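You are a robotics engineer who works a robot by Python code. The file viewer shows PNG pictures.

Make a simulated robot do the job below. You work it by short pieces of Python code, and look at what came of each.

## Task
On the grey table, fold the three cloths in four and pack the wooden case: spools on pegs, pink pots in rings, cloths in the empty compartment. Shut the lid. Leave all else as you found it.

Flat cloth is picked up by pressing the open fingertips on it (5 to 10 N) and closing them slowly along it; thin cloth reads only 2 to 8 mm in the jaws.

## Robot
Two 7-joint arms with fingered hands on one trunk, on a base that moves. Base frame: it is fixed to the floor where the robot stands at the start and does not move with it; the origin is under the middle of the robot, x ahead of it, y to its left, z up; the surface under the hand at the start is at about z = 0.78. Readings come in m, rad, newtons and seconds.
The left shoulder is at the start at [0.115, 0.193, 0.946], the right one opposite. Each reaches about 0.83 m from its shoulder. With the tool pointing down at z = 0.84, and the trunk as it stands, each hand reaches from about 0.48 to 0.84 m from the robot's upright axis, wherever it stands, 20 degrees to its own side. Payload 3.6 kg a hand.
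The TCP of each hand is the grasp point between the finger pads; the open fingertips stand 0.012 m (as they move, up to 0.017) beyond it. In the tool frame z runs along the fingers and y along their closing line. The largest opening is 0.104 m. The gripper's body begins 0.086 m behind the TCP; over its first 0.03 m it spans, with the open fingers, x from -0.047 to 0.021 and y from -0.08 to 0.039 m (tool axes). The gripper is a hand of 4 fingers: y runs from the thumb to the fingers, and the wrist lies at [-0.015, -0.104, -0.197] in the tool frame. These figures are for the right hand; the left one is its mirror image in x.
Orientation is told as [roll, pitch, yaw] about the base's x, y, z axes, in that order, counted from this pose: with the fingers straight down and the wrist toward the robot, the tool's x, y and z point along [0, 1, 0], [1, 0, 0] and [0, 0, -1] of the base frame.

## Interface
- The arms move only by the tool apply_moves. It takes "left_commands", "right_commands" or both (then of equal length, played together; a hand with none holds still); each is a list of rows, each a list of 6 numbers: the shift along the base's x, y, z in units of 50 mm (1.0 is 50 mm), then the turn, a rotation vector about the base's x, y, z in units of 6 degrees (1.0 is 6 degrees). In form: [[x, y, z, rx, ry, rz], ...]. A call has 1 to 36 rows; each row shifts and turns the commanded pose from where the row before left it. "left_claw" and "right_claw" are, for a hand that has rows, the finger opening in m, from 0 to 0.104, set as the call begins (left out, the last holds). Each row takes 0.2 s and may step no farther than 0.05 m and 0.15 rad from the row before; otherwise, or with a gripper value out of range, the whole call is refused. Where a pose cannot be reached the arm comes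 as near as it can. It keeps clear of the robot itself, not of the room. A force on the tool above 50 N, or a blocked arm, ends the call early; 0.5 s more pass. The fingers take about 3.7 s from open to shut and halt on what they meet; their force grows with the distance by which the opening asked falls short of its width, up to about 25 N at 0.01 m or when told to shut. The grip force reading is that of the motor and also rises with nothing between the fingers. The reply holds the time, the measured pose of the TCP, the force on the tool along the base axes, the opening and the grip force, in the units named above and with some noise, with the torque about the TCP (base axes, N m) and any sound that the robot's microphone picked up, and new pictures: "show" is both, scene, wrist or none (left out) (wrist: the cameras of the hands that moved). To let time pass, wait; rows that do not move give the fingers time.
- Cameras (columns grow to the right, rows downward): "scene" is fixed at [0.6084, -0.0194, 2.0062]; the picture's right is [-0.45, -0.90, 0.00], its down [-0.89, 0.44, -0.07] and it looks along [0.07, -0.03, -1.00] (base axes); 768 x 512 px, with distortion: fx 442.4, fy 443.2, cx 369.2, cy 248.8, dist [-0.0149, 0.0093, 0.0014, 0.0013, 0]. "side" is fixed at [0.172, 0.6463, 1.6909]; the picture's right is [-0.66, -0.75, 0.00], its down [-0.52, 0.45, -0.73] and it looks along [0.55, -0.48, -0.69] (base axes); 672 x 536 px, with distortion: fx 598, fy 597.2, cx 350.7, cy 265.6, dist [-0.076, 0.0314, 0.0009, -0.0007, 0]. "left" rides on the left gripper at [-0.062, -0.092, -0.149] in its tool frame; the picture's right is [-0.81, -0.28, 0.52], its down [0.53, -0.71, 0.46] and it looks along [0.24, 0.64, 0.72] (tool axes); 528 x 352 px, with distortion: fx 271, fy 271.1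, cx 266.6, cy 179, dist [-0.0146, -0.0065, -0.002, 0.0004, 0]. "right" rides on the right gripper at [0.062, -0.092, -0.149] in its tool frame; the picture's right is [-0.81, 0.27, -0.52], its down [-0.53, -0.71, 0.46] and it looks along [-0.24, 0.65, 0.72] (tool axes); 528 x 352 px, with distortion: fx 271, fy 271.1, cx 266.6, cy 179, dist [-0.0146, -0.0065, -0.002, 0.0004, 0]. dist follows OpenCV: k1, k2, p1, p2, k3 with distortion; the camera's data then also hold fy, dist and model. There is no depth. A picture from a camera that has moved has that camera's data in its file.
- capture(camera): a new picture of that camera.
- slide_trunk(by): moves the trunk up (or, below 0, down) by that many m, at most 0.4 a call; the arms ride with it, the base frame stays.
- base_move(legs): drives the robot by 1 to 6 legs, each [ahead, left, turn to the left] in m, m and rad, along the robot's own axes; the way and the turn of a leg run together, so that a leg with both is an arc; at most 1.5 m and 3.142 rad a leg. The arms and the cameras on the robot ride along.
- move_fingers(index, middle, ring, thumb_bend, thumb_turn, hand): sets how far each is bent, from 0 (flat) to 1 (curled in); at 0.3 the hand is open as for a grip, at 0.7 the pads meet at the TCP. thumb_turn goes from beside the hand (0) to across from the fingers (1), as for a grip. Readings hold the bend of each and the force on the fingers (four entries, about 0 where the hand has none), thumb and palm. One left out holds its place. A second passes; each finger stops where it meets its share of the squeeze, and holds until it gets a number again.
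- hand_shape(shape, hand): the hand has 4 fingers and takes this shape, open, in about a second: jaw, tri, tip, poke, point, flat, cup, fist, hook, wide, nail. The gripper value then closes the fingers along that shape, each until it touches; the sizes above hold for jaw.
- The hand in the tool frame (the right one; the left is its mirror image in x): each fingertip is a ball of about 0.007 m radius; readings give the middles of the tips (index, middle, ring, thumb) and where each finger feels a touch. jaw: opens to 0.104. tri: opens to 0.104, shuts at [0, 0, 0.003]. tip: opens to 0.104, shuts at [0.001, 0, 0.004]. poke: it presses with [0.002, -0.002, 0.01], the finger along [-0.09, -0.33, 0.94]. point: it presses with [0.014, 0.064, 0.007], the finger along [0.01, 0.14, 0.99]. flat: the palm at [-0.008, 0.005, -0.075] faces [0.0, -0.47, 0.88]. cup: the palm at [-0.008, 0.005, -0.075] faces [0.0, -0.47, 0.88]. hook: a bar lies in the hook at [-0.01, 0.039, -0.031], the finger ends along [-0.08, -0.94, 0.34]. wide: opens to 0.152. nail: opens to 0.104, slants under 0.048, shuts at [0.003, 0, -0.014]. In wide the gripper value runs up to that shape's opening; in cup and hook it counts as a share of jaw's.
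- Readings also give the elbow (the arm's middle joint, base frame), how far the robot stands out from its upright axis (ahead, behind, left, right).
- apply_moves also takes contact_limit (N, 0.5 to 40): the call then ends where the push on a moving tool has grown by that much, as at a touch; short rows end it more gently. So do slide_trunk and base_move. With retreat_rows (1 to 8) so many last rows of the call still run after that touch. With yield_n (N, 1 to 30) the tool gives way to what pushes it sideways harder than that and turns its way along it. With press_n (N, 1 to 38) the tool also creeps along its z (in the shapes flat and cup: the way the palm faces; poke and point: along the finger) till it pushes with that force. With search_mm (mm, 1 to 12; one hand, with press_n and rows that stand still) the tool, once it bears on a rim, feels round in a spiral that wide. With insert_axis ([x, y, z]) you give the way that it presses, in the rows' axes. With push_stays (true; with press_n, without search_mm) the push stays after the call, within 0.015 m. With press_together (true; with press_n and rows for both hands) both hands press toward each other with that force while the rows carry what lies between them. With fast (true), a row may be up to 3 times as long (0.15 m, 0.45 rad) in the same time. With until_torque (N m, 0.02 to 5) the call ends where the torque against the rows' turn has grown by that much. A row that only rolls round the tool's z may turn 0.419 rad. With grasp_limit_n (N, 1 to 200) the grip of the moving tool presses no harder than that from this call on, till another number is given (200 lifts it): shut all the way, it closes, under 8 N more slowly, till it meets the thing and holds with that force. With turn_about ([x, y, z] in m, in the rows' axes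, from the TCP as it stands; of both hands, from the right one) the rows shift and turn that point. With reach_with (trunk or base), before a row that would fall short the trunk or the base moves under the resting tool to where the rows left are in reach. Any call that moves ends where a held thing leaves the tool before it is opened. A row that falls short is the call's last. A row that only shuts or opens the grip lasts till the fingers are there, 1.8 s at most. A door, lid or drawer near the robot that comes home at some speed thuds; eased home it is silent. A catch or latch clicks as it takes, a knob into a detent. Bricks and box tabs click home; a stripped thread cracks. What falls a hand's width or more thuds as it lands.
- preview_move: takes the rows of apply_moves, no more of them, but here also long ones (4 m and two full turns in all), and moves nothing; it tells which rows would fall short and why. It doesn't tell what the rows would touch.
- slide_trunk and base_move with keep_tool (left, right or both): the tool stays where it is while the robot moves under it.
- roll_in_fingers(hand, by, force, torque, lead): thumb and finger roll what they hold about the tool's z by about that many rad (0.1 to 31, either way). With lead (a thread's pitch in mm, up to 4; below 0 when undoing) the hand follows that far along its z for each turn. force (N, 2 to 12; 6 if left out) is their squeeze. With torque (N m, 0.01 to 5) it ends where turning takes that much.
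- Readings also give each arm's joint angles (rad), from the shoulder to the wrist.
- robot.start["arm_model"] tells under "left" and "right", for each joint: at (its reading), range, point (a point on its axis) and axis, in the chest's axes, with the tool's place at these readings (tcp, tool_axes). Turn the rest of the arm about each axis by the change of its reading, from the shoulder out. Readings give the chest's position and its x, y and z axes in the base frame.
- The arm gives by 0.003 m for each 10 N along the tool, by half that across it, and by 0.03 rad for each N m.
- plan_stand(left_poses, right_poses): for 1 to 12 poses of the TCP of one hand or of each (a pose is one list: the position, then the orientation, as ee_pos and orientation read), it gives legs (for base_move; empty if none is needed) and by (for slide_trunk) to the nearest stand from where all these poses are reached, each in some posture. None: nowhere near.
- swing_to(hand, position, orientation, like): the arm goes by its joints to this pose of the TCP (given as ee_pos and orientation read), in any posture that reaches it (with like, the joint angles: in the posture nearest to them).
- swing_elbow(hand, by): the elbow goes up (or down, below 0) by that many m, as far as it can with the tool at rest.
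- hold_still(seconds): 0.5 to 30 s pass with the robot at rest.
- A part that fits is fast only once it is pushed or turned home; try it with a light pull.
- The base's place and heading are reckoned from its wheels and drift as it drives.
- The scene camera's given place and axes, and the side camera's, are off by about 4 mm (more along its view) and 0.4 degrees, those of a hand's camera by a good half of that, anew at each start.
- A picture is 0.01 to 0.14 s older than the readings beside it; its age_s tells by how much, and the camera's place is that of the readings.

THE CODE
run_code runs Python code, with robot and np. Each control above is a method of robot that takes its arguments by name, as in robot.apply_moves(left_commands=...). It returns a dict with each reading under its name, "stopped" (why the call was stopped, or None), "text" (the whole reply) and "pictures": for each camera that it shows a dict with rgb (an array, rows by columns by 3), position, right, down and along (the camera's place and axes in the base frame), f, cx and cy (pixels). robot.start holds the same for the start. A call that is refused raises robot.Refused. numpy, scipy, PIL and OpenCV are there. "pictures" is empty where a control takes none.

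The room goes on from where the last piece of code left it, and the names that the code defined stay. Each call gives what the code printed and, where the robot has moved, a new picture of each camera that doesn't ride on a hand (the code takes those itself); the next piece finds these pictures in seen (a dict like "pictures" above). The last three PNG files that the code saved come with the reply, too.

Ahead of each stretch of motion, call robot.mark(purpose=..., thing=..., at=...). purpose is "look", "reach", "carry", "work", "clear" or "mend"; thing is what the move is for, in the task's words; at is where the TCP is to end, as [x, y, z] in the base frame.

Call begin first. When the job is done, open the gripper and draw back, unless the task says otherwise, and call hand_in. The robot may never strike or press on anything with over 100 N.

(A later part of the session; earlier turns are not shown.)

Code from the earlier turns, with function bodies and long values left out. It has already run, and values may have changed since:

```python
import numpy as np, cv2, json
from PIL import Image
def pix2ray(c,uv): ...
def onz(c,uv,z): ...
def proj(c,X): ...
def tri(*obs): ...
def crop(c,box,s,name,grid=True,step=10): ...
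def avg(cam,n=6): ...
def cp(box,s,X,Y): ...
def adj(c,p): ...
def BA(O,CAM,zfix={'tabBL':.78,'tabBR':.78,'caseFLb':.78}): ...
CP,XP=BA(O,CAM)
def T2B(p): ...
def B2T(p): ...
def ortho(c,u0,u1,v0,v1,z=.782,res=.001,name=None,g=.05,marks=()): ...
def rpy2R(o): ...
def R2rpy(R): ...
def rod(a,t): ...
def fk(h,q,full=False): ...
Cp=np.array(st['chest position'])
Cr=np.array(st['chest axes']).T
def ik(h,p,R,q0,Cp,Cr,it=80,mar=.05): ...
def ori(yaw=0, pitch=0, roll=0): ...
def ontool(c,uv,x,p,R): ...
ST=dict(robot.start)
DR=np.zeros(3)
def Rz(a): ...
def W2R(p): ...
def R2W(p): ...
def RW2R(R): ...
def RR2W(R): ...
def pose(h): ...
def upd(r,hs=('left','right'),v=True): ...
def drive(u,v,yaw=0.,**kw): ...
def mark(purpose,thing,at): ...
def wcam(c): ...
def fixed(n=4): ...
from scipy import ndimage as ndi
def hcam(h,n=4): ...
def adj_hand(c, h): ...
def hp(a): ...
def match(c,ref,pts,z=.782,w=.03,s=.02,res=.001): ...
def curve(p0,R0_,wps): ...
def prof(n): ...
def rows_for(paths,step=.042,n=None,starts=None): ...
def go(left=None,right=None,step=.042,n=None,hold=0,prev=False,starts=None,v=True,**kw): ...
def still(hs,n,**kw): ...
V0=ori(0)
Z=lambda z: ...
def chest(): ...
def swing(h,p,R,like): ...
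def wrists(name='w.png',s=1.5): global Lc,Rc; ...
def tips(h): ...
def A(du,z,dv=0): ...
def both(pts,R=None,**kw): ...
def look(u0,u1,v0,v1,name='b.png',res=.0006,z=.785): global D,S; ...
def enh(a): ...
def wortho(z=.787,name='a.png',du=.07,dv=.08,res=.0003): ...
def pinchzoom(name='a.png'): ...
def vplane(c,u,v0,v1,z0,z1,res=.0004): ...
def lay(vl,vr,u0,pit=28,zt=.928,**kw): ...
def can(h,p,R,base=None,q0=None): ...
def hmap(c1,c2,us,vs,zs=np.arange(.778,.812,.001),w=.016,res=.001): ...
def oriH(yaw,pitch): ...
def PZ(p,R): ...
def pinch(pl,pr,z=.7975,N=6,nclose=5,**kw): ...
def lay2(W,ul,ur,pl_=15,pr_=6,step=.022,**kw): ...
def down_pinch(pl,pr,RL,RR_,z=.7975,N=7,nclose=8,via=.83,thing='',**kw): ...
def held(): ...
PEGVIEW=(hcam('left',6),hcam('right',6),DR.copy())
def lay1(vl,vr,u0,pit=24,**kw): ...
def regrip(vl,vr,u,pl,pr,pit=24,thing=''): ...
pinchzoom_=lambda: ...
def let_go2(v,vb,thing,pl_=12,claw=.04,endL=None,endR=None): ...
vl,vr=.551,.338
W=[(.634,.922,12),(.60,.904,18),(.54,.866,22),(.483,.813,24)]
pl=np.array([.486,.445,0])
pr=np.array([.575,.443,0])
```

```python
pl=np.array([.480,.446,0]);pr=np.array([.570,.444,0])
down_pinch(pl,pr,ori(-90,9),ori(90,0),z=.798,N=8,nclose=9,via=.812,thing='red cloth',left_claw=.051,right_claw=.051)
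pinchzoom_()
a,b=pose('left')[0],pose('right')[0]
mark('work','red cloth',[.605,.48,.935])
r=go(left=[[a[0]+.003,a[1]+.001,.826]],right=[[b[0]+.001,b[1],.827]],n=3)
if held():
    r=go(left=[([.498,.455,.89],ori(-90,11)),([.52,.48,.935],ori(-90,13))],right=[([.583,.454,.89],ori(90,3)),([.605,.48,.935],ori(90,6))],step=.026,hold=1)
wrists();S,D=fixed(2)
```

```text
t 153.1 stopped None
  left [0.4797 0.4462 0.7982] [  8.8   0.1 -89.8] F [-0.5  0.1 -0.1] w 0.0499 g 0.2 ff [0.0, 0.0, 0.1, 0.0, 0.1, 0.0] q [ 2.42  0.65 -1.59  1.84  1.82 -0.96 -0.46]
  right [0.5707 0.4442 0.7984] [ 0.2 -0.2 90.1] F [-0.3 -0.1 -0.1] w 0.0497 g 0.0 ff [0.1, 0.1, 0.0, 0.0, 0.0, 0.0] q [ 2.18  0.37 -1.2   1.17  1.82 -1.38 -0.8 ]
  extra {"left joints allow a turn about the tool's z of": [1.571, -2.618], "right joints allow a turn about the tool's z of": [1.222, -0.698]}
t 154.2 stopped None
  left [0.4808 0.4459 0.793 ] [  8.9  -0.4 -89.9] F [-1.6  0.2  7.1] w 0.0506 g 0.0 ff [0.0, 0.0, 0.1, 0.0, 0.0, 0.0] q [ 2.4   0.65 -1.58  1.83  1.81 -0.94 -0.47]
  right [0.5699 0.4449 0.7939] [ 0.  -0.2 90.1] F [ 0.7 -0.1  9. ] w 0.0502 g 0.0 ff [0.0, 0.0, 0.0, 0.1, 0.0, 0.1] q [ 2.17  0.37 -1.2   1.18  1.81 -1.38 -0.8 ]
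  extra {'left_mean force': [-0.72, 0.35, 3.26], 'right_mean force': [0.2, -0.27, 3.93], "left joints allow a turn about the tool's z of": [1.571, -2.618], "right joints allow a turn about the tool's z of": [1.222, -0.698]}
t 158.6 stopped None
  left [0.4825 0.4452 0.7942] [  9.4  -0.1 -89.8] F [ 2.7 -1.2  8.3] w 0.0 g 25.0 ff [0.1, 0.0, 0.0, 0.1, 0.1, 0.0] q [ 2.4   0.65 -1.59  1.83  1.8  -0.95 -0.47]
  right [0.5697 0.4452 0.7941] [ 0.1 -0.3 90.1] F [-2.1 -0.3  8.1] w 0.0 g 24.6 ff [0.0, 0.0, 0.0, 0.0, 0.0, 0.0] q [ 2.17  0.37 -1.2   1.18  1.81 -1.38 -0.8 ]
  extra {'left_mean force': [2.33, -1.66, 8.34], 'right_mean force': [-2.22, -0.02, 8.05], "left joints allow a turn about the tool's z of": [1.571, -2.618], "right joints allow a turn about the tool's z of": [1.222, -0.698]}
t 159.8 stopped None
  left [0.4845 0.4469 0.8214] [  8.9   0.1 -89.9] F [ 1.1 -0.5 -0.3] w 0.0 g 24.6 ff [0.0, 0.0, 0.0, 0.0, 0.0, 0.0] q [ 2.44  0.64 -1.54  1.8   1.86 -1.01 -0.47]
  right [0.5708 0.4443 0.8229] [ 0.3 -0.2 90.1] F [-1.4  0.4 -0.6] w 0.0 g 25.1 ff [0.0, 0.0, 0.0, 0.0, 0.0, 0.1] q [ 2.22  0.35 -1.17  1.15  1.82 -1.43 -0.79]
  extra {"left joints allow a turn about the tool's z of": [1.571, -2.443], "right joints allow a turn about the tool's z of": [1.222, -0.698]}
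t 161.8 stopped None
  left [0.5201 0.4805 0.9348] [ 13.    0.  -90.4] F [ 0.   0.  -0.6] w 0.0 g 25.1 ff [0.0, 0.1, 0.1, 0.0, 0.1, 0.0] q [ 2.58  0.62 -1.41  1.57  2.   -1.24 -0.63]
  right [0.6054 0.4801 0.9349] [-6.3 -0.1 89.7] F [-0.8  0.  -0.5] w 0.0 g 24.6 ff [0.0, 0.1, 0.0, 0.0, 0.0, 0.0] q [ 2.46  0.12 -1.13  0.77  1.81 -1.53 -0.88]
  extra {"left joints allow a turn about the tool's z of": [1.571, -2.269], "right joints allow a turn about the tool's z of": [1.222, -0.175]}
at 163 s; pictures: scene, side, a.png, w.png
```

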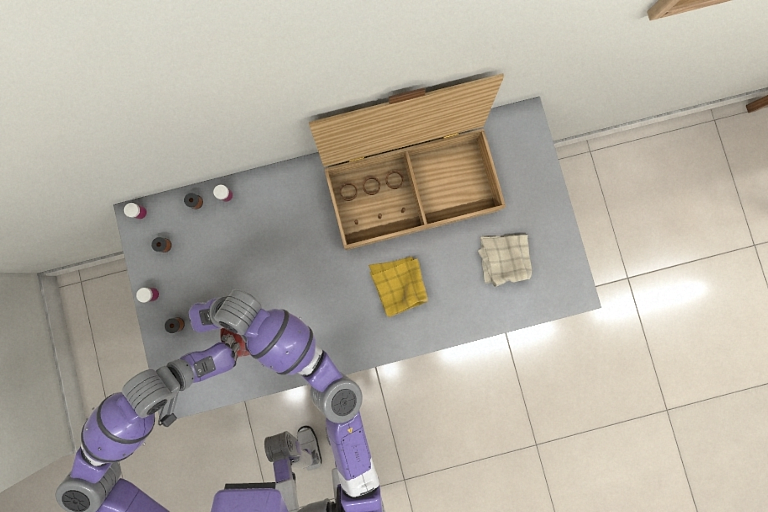

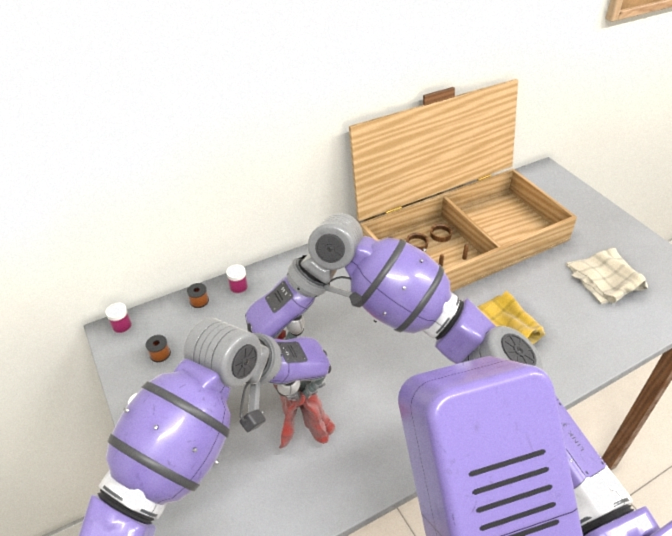

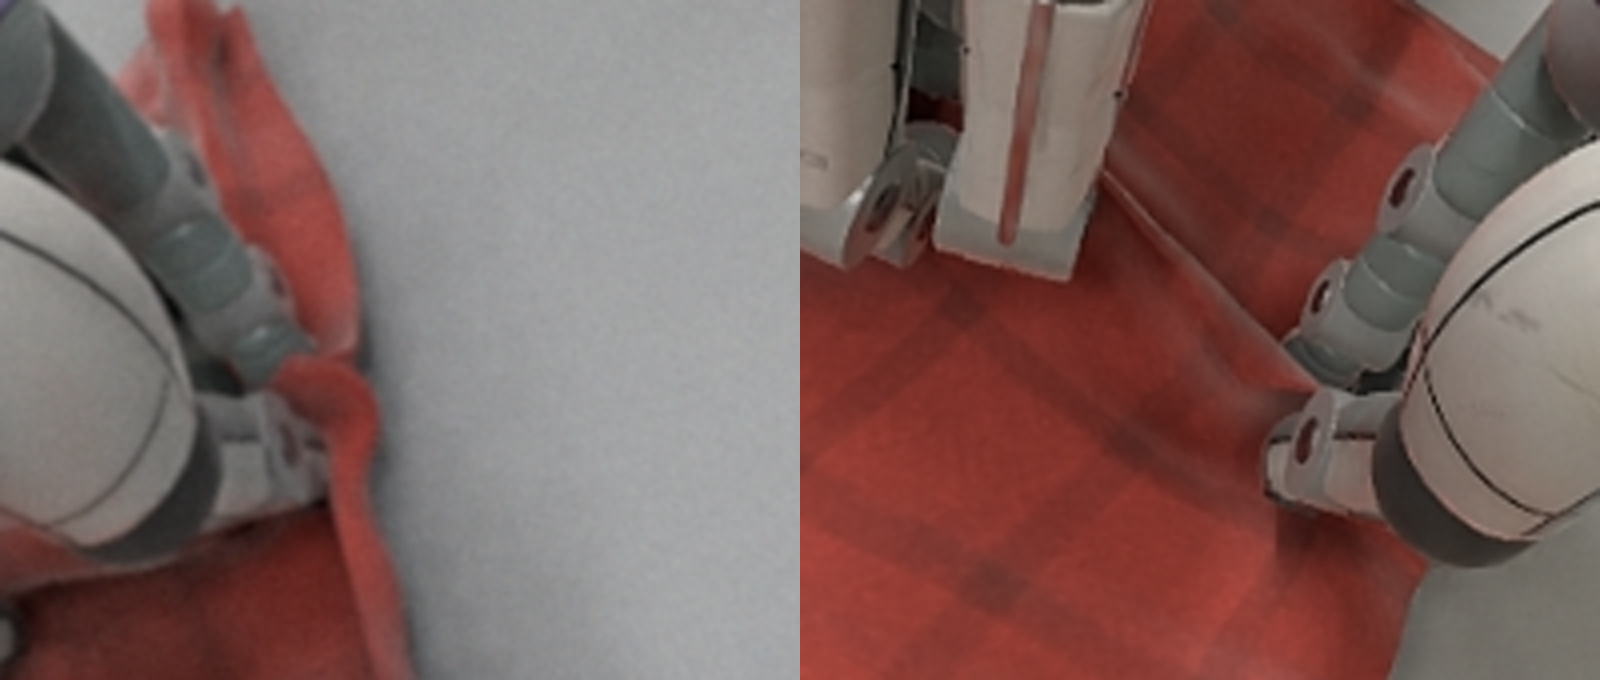

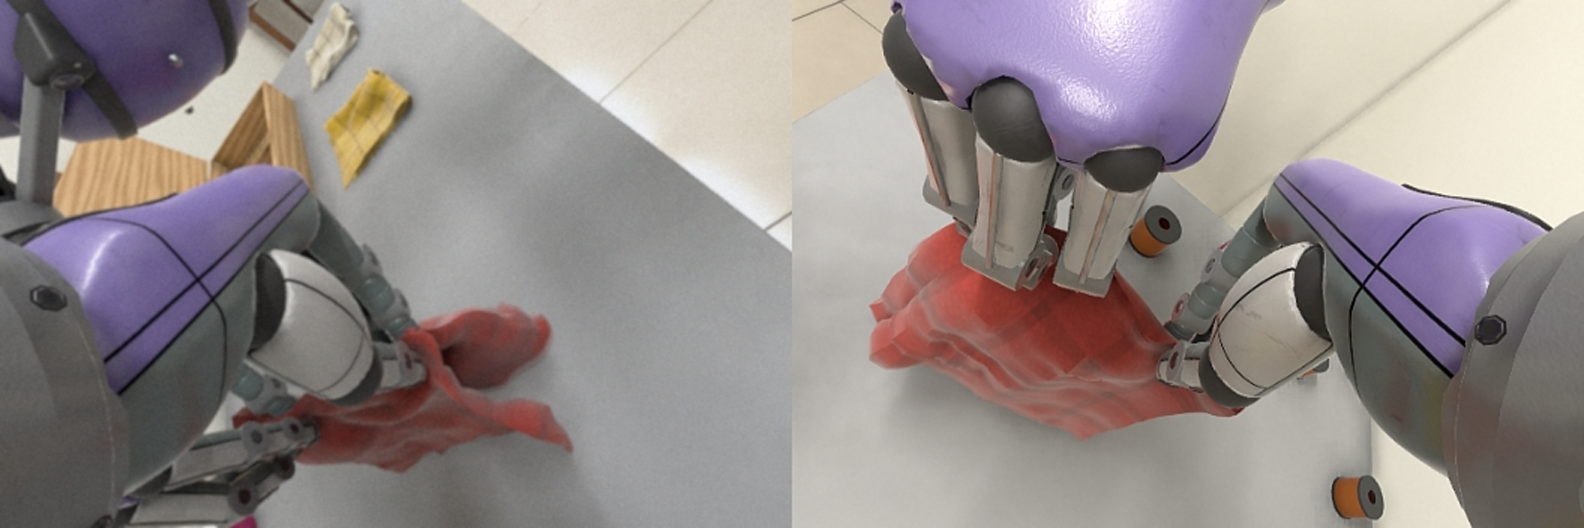

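```python
W=[(.475,.922,22),(.445,.90,28),(.385,.868,28),(.305,.817,28)]
r=lay2(W,.52,.605,pl_=12,prev=True)
if 'every row' in r['text']:
    mark('work','red cloth',[.605,.305,.817])
    r=lay2(W,.52,.605,pl_=12,step=.026)
    wrists();look(.42,.72,.21,.53,res=.0005)
```

```text
17 every row is in reach
left fingertips at the last pose, as now bent (base frame): [[0.564, 0.193, 0.81], [0.578, 0.19, 0.812], [0.595, 0.186, 0.821], [0.572, 0.203, 0.819]]
right fingertips at the last pose, as now bent (base frame): [[0.647, 0.182, 0.814], [0.663, 0.178, 0.815], [0.679, 0.169, 0.819], [0.649, 0.167, 0.808]]
t 166.6 stopped None
  left [0.5193 0.3044 0.8168] [ 12.1  28.2 -89.7] F [ 0.3 -0.4  0.4] w 0.0 g 25.1 ff [0.0, 0.0, 0.1, 0.1, 0.1, 0.0] q [ 2.53 -0.17 -1.63  1.01  1.73 -1.4  -0.48]
  right [0.6049 0.304  0.8171] [ -5.8 -27.9  89.9] F [-0.9  0.3 -0.6] w 0.0 g 25.0 ff [0.0, 0.0, 0.0, 0.1, 0.0, 0.1] q [ 1.95  0.62 -0.83  1.    2.11 -1.45 -1.3 ]
  extra {"left joints allow a turn about the tool's z of": [0.349, -1.745], "right joints allow a turn about the tool's z of": [1.396, -0.524]}
at 167 s; pictures: scene, side, w.png, b.png
```

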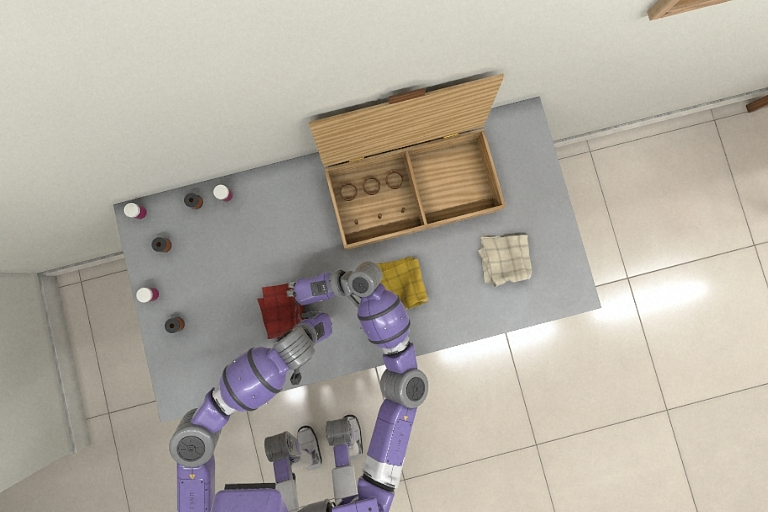

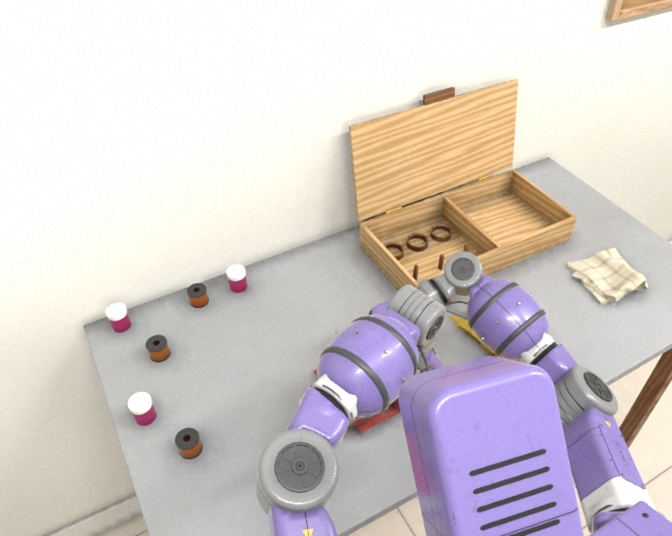

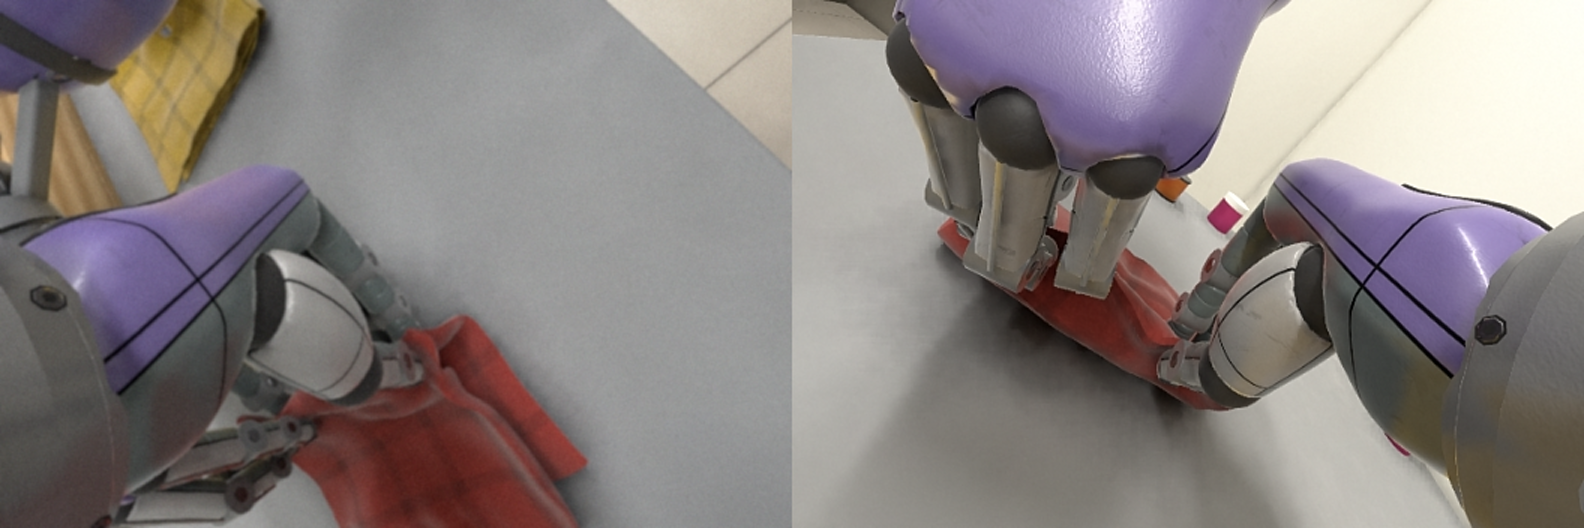

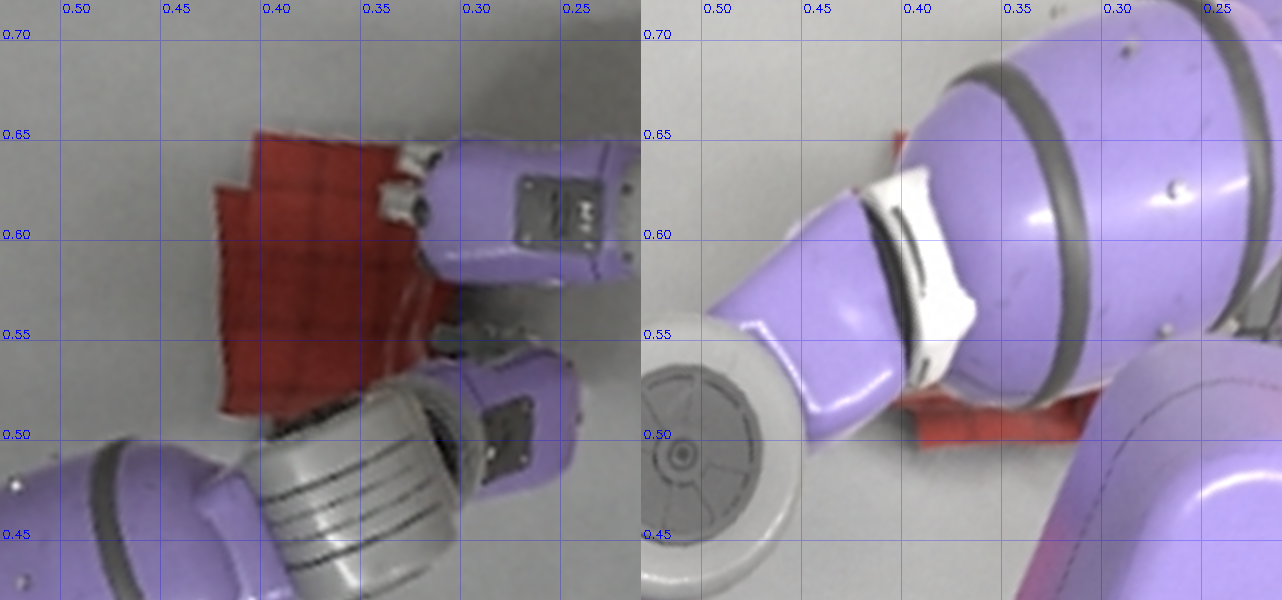

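```python
def oriL(yaw,lean=0,pitch=0):
    # lean>0: left hand leans to its ring side (rotation about the closing line)
    return Rz(np.radians(yaw))@ori(0,pitch,-lean)
def canB(h,p,R,b,q0):
    M=Rz(-np.radians(b[2]));return ik(h,M@(np.array(p)-[b[0],b[1],0]),M@R,q0,Cp,Cr,mar=.1)
TG={'spA':([.933,.529,.806],oriL(62)),'spAup':([.925,.529,.88],oriL(62)),'spB':([.836,.642,.806],oriL(35)),'spC':([.613,.655,.806],oriL(30)),
'potA':([.943,.689,.808],oriL(62,10)),'potAup':([.93,.68,.88],oriL(62,10)),'potB':([.931,.442,.808],oriL(62)),'potC':([.711,.7045,.808],oriL(35)),
'peg1':([.762,.106,.81],oriL(-25)),'peg3':([.762,-.025,.89],oriL(-10)),'ring3':([.852,-.026,.90],oriL(-10,10)),'ring3d':([.852,-.026,.815],oriL(-10,10)),'ring1':([.851,.106,.815],oriL(-25))}
q0=np.array([2.2,.6,-1.3,1.4,1.1,-1.3,1.0])
for b in[(.2,.2,0),(.17,.2,-15),(.17,.25,-25),(.15,.22,-30),(.18,.22,-30),(.15,.2,-40)]:
    o=[]
    for k,(p,R) in TG.items():
        q,e=canB('left',p,R,b,q0);el=Rz(np.radians(b[2]))@(Cr@fk('left',q,True)[2][3]+Cp)
        o.append('%s:%s'%(k,'%.1f'%q[3] if e<.001 else 'X%.3f'%e))
    print(b,' '.join(o))
print(ST['stands out'])
```

```text
(0.2, 0.2, 0) spA:0.9 spAup:0.9 spB:1.5 spC:2.3 potA:0.7 potAup:0.7 potB:1.0 potC:1.9 peg1:1.8 peg3:1.1 ring3:X0.001 ring3d:0.9 ring1:1.3
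(0.17, 0.2, -15) spA:1.0 spAup:1.0 spB:1.5 spC:2.2 potA:0.7 potAup:0.7 potB:1.1 potC:1.8 peg1:1.9 peg3:1.4 ring3:1.0 ring3d:1.2 ring1:1.5
(0.17, 0.25, -25) spA:1.2 spAup:1.2 spB:1.7 spC:2.3 potA:1.0 potAup:1.0 potB:1.3 potC:1.9 peg1:1.9 peg3:1.4 ring3:1.1 ring3d:1.2 ring1:1.6
(0.15, 0.22, -30) spA:1.1 spAup:1.1 spB:1.5 spC:X0.002 potA:0.7 potAup:0.7 potB:1.2 potC:1.8 peg1:2.0 peg3:1.5 ring3:1.2 ring3d:1.3 ring1:1.6
(0.18, 0.22, -30) spA:1.3 spAup:1.3 spB:1.6 spC:X0.021 potA:1.0 potAup:1.0 potB:1.4 potC:1.8 peg1:2.1 peg3:1.6 ring3:1.4 ring3d:1.5 ring1:1.8
(0.15, 0.2, -40) spA:1.1 spAup:1.1 spB:1.4 spC:X0.038 potA:0.3 potAup:0.5 potB:1.3 potC:1.6 peg1:2.2 peg3:1.8 ring3:1.5 ring3d:1.6 ring1:1.8
[0.7, 0.3, 0.26, 0.44]
at 167 s; pictures: none, as the robot has not moved
```

```python
ok=let_go2(.305,.452,'red cloth',claw=.055,endL=[([.52,.45,.92],ori(-45,5,5)),([.47,.80,.94],ori(35))],endR=[([.55,.23,.91],ori(75,4,8)),([.40,.15,.95],ori(60))])
if ok:
    look(.42,.72,.21,.53,res=.0005)
```

```text
21 every row is in reach
left fingertips at the last pose, as now bent (base frame): [[0.655, 0.696, 0.936], [0.65, 0.712, 0.936], [0.644, 0.727, 0.94], [0.589, 0.675, 0.936]]
right fingertips at the last pose, as now bent (base frame): [[0.438, 0.098, 0.946], [0.451, 0.087, 0.946], [0.464, 0.075, 0.95], [0.396, 0.041, 0.947]]
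t 172.0 stopped None
  left [0.4702 0.8004 0.9395] [-0.1 -0.2 34.9] F [-0.4  0.  -0.2] w 0.0547 g 0.0 ff [0.0, 0.1, 0.0, 0.1, 0.0, 0.0] q [ 2.68  1.23 -1.38  1.98  1.26 -1.86  1.21]
  right [0.4004 0.1497 0.95  ] [-0.5 -0.1 60.3] F [ 0.  -0.2 -0.5] w 0.0544 g 0.1 ff [0.0, 0.0, 0.0, 0.0, 0.0, 0.0] q [ 2.24  1.33 -0.83  1.82  2.05 -1.66 -0.39]
  extra {"left joints allow a turn about the tool's z of": [2.443, -0.349], "right joints allow a turn about the tool's z of": [1.745, -1.222]}
at 172 s; pictures: scene, side, b.png
```

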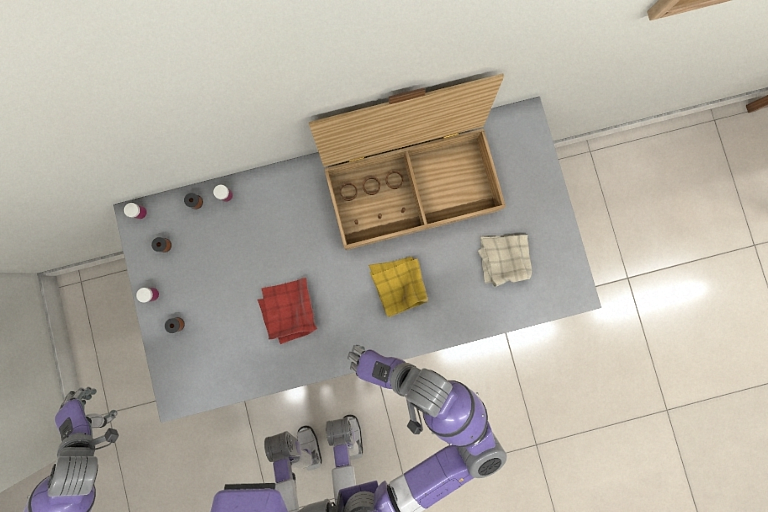

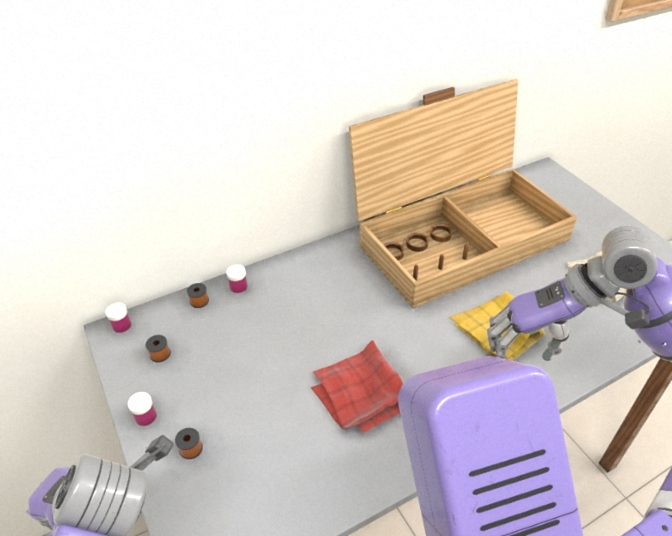

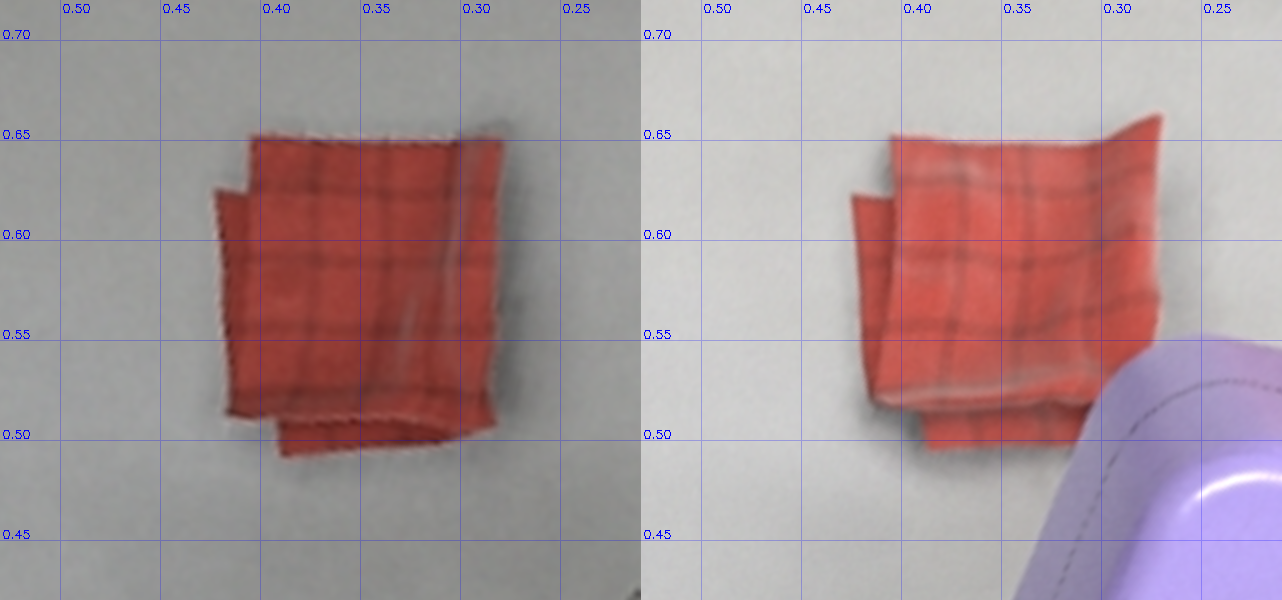

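```python
S2,D2=fixed(12)
mark('reach','spool',[.933,.529,.806])
r=drive(.17,.24,-22)
r=upd(robot.hand_shape(shape='tri',hand='left'),('left',))
print(ST['left_fingertips'],ST['left_bend'],ST['stands out'],ST['chest position'])
wrists();S,D=fixed(3)
```

```text
t 174.4 stopped None
  left [0.7755 0.3684 0.9396] [ 0.  -0.3 13. ] F [-0.4  0.1 -0.3] w 0.0547 g 0.0 ff [0.0, 0.0, 0.0, 0.0, 0.1, 0.0] q [ 2.68  1.23 -1.38  1.98  1.26 -1.86  1.21]
  right [ 0.469  -0.2097  0.9499] [-0.2  0.1 38.5] F [ 0.  -0.1 -0.6] w 0.0544 g 0.1 ff [0.0, 0.1, 0.0, 0.0, 0.0, 0.0] q [ 2.24  1.32 -0.83  1.82  2.05 -1.66 -0.39]
base [0.1602 0.2372 0.    ] -22.41
t 175.3 stopped None
  left [0.7758 0.368  0.9395] [ 0.  -0.3 13. ] F [-0.4  0.1 -0.3] w 0.0941 g 0.1 ff [0.0, 0.1, 0.0, 0.0, 0.0, 0.0] q [ 2.68  1.23 -1.38  1.98  1.26 -1.86  1.21]
[[-0.0091, 0.0588, 0.0033], [0.0095, 0.059, 0.0042], [0.0248, -0.007, -0.053], [0.0003, -0.0584, 0.0004]] [0.31, 0.3, 0.94, 0.36, 0.98] [0.58, 0.3, 0.55, 0.56] [0.2884, 0.1465, 0.9596]
at 180 s; pictures: scene, side, w.png
```

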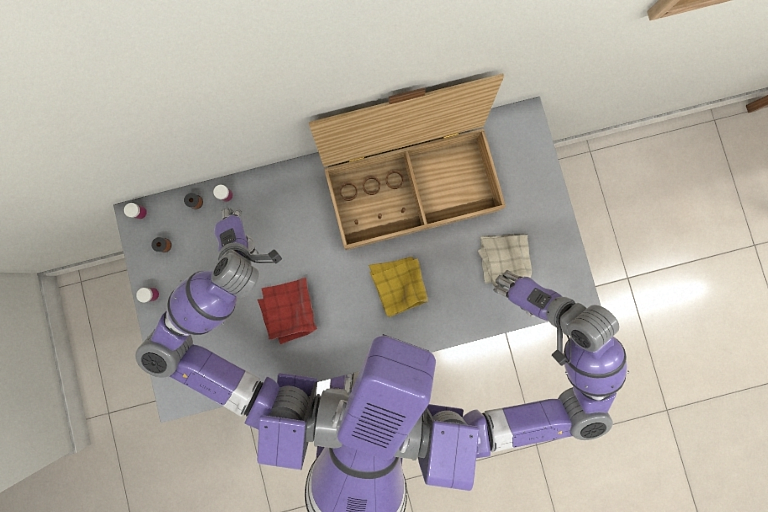

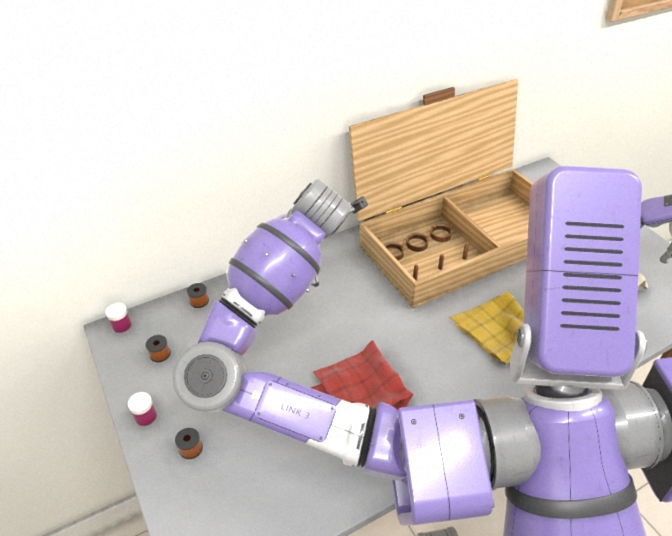

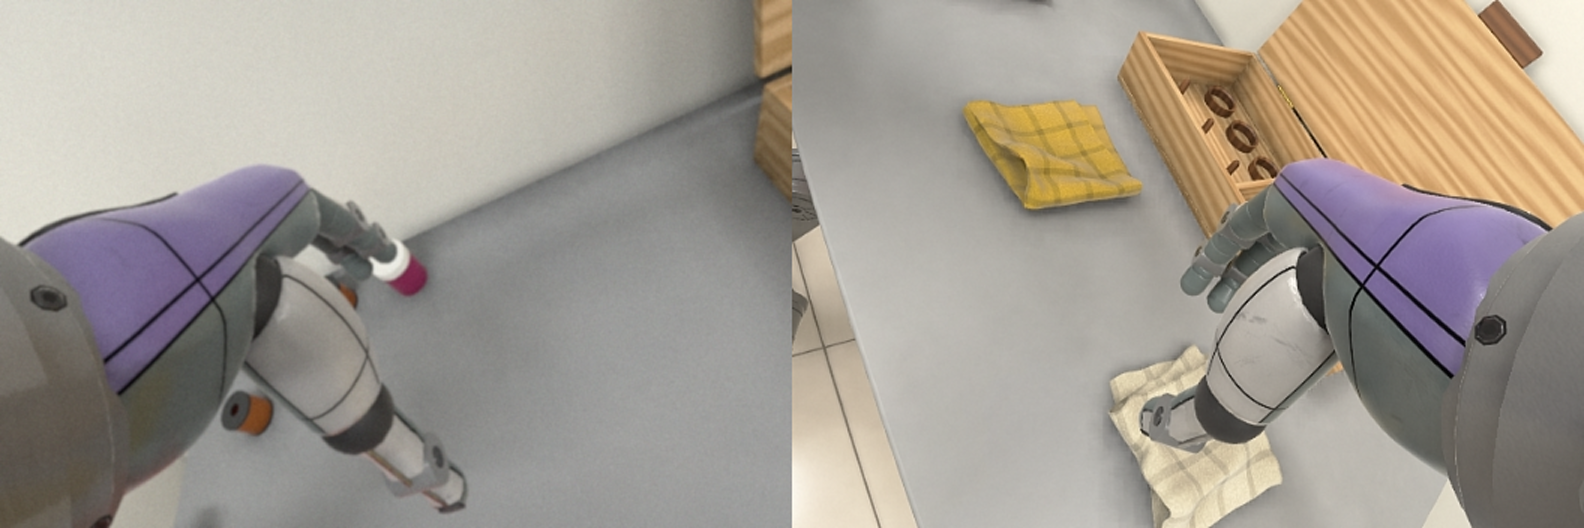

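```python
# refine item tops from the averaged fixed pictures
def blob(c,p,z,r,kind):
    res=.0004;a=ortho(c,p[0]-.04,p[0]+.04,p[1]-.04,p[1]+.04,z=z,res=res,g=0).astype('f4')
    if kind=='pot': m=a.min(2)>(a.min(2).max()+np.median(a.min(2)))/2
    else: m=a[...,1]<(a[...,1].min()+np.median(a[80:120,80:120,1][a[80:120,80:120,1]>np.percentile(a[80:120,80:120,1],60)]))/2
    lab,n=ndi.label(m);cs=np.array(ndi.center_of_mass(m,lab,range(1,n+1)));sz=ndi.sum(m,lab,range(1,n+1))
    k=np.argmin(np.linalg.norm(cs-100,axis=1)+1000*(sz<100));return np.array([p[0]+.04-cs[k,0]*res,p[1]+.04-cs[k,1]*res]),2*np.sqrt(sz[k]/np.pi)*res
IT={k:B2T(XP[k]) for k in('spA','spB','spC','potA','potB','potC')}
for k,p in IT.items():
    print(k,p.round(4),[(b[0].round(4),round(b[1],4)) for b in(blob(c,p,p[2],.02,k[:-1]) for c in((S2,D2) if k[0]=='s' else (S2,)))])
PEG=[np.array([.7619,.106,.826]),np.array([.7618,.0403,.826]),np.array([.7615,-.0253,.826])]
RING=[np.array([.851,.1065,.799]),np.array([.851,.041,.799]),np.array([.8515,-.0256,.799])]
def circ(p,r,z): t=np.linspace(0,2*np.pi,40);return np.c_[p[0]+r*np.cos(t),p[1]+r*np.sin(t),np.full(40,z)]
def model():
    M=[]
    for k,p in IT.items():
        M+=[circ(p,.0195,.814),circ(p,.0195,.78),circ(p,.0055,.814)] if k[0]=='s' else [circ(p,.0205,.827),circ(p,.018,.78)]
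    for p in PEG: M+=[circ(p,.004,.788),np.array([p*[1,1,0]+Z(.788),p])]
    for p in RING: M+=[circ(p,.024,.799),circ(p,.021,.799)]
    M.append(np.array([[.698,.152,.848],[.916,.152,.848],[.916,-.287,.848],[.698,-.287,.848],[.698,.152,.848],[.698,.152,.78]]))
    return M
def overlay(c,box,s,M=None):
    a=crop(c,box,s,'/tmp/x.png')
    for L in (model() if M is None else M):
        X=T2B(L)
        if ((X-c['position'])@c['along']).min()<.03: continue
        p=(proj(c,X)-box[:2]+.5)*s-.5
        if abs(p).max()<1e4: cv2.polylines(a,[(p*16).astype(np.int32)],False,(0,255,0),1,cv2.LINE_AA,4)
    return a
Lc=hcam('left',6);Rc=hcam('right',6)
Image.fromarray(np.hstack([overlay(Lc,(130,140,310,300),5),overlay(Rc,(200,10,350,170),5)])).save('a.png')
old=DR.copy()
Image.fromarray(np.hstack([overlay(PEGVIEW[0],(290,10,528,180),4),overlay(PEGVIEW[1],(120,40,310,210),4)])).save('b.png')
```

```text
spA [0.933  0.5291 0.8139] [(array([0.9329, 0.53  ]), np.float64(0.0112)), (array([0.9327, 0.5296]), np.float64(0.0107))]
spB [0.8361 0.6422 0.8138] [(array([0.8362, 0.6426]), np.float64(0.0114)), (array([0.8358, 0.642 ]), np.float64(0.0111))]
spC [0.6134 0.6554 0.8137] [(array([0.6133, 0.6551]), np.float64(0.0113)), (array([0.6131, 0.6555]), np.float64(0.0116))]
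potA [0.9432 0.6893 0.8272] [(array([0.9428, 0.6893]), np.float64(0.039))]
potB [0.9309 0.4422 0.8272] [(array([0.9303, 0.4418]), np.float64(0.0393))]
potC [0.7107 0.7045 0.8272] [(array([0.7107, 0.7043]), np.float64(0.039))]
at 187 s; pictures: a.png, x.png, b.png
```

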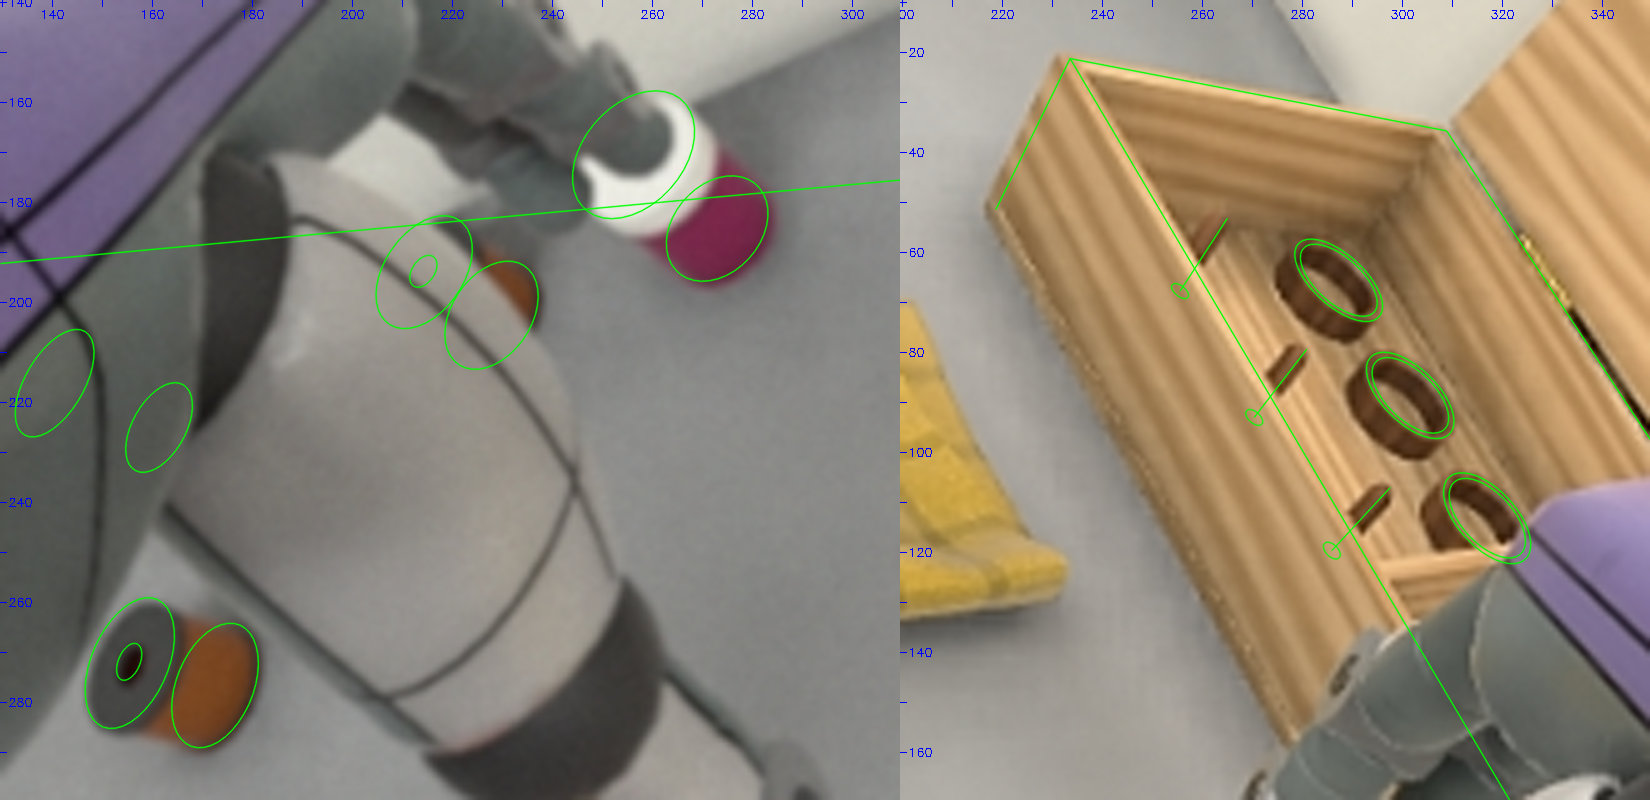

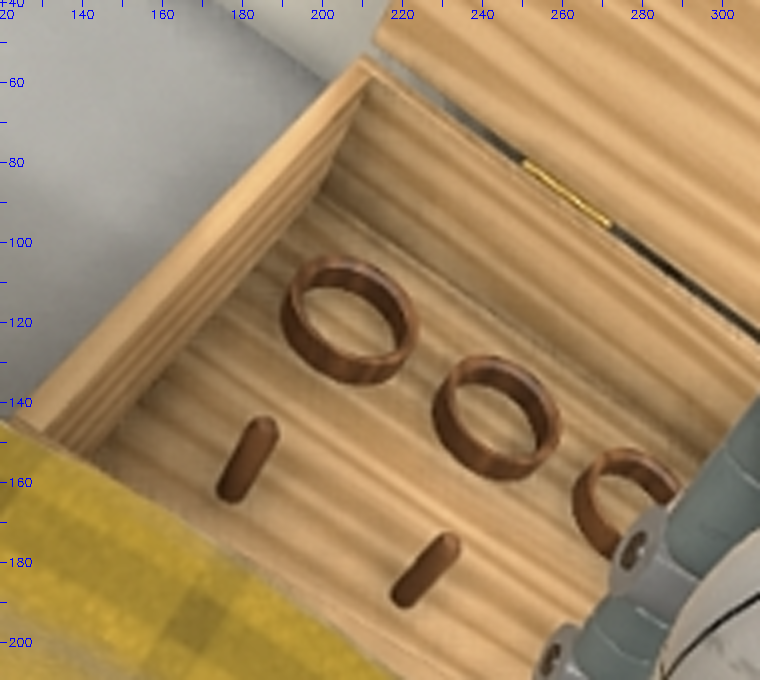

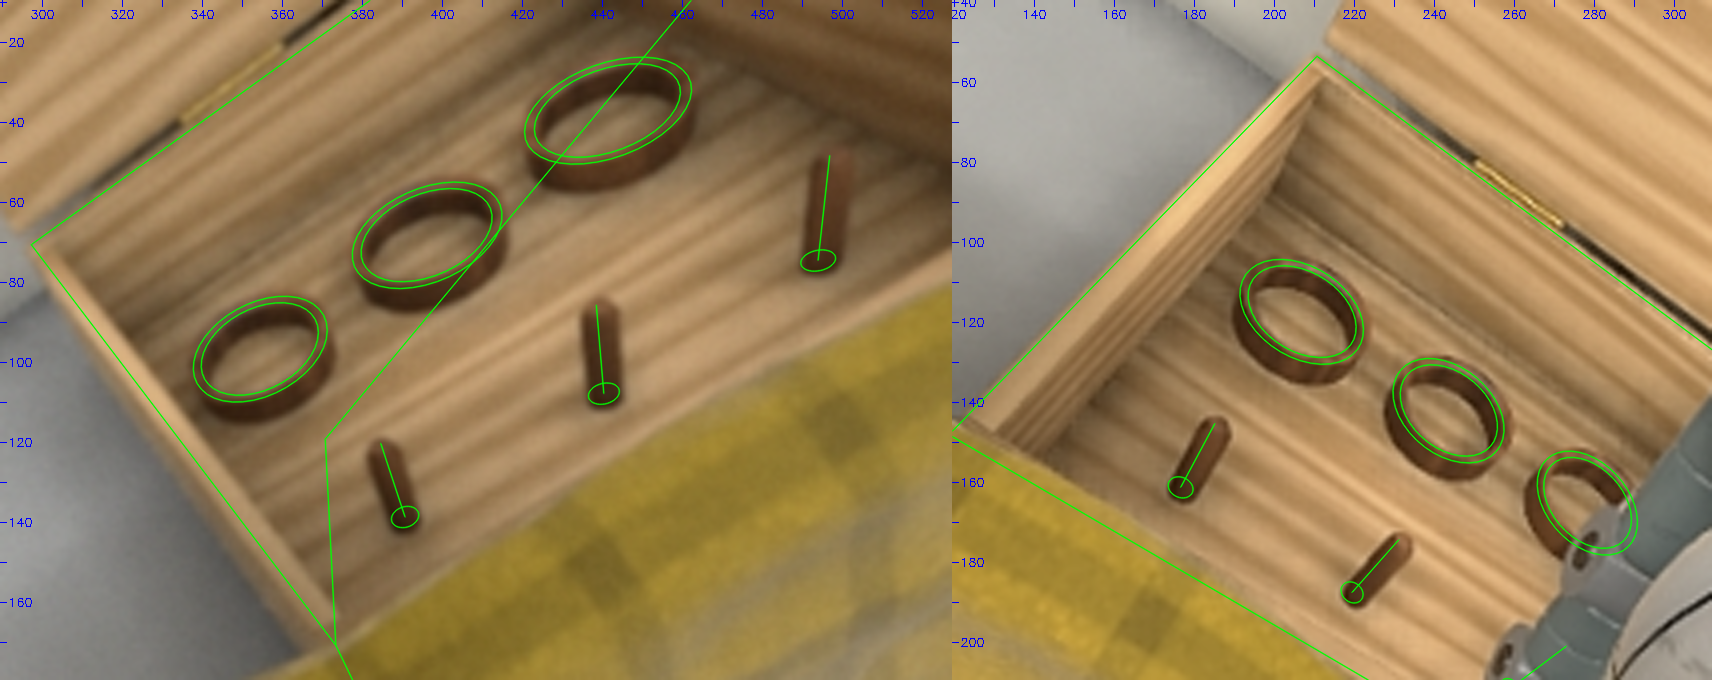

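```python
IT['spA'][:2]=[.9328,.5297];IT['spB'][:2]=[.836,.6423];IT['spC'][:2]=[.6132,.6553];IT['potA'][:2]=[.943,.6893];IT['potB'][:2]=[.9306,.442]
DR[:2]+=[-.001,0]
p=IT['spA']*[1,1,0]
r=go(left=[([.89,.485,.90],oriL(52)),(p+[-.003,-.001,.85],oriL(64))],left_claw=.052,step=.04)
print(ST['left_fingertips'])
Lc=hcam('left',4);S,D=fixed(3)
Image.fromarray(overlay(Lc,(150,110,400,352),4)).save('a.png')
crop(D,(130,200,330,360),5,'b.png')
```

```text
t 191.2 stopped None
  left [0.9294 0.5284 0.8503] [ 0.1  0.1 64.1] F [-0.3 -0.1 -0.1] w 0.0513 g 0.0 ff [0.1, 0.0, 0.0, 0.0, 0.0, 0.0] q [ 2.47  1.04 -1.52  1.11  0.9  -1.76  1.44]
  extra {"left joints allow a turn about the tool's z of": [1.92, -0.524]}
[[-0.0087, 0.033, 0.0043], [0.0088, 0.0333, 0.0042], [0.0252, -0.0064, -0.0545], [0.0003, -0.0343, 0.0031]]
at 191 s; pictures: scene, side, x.png, a.png, b.png
```

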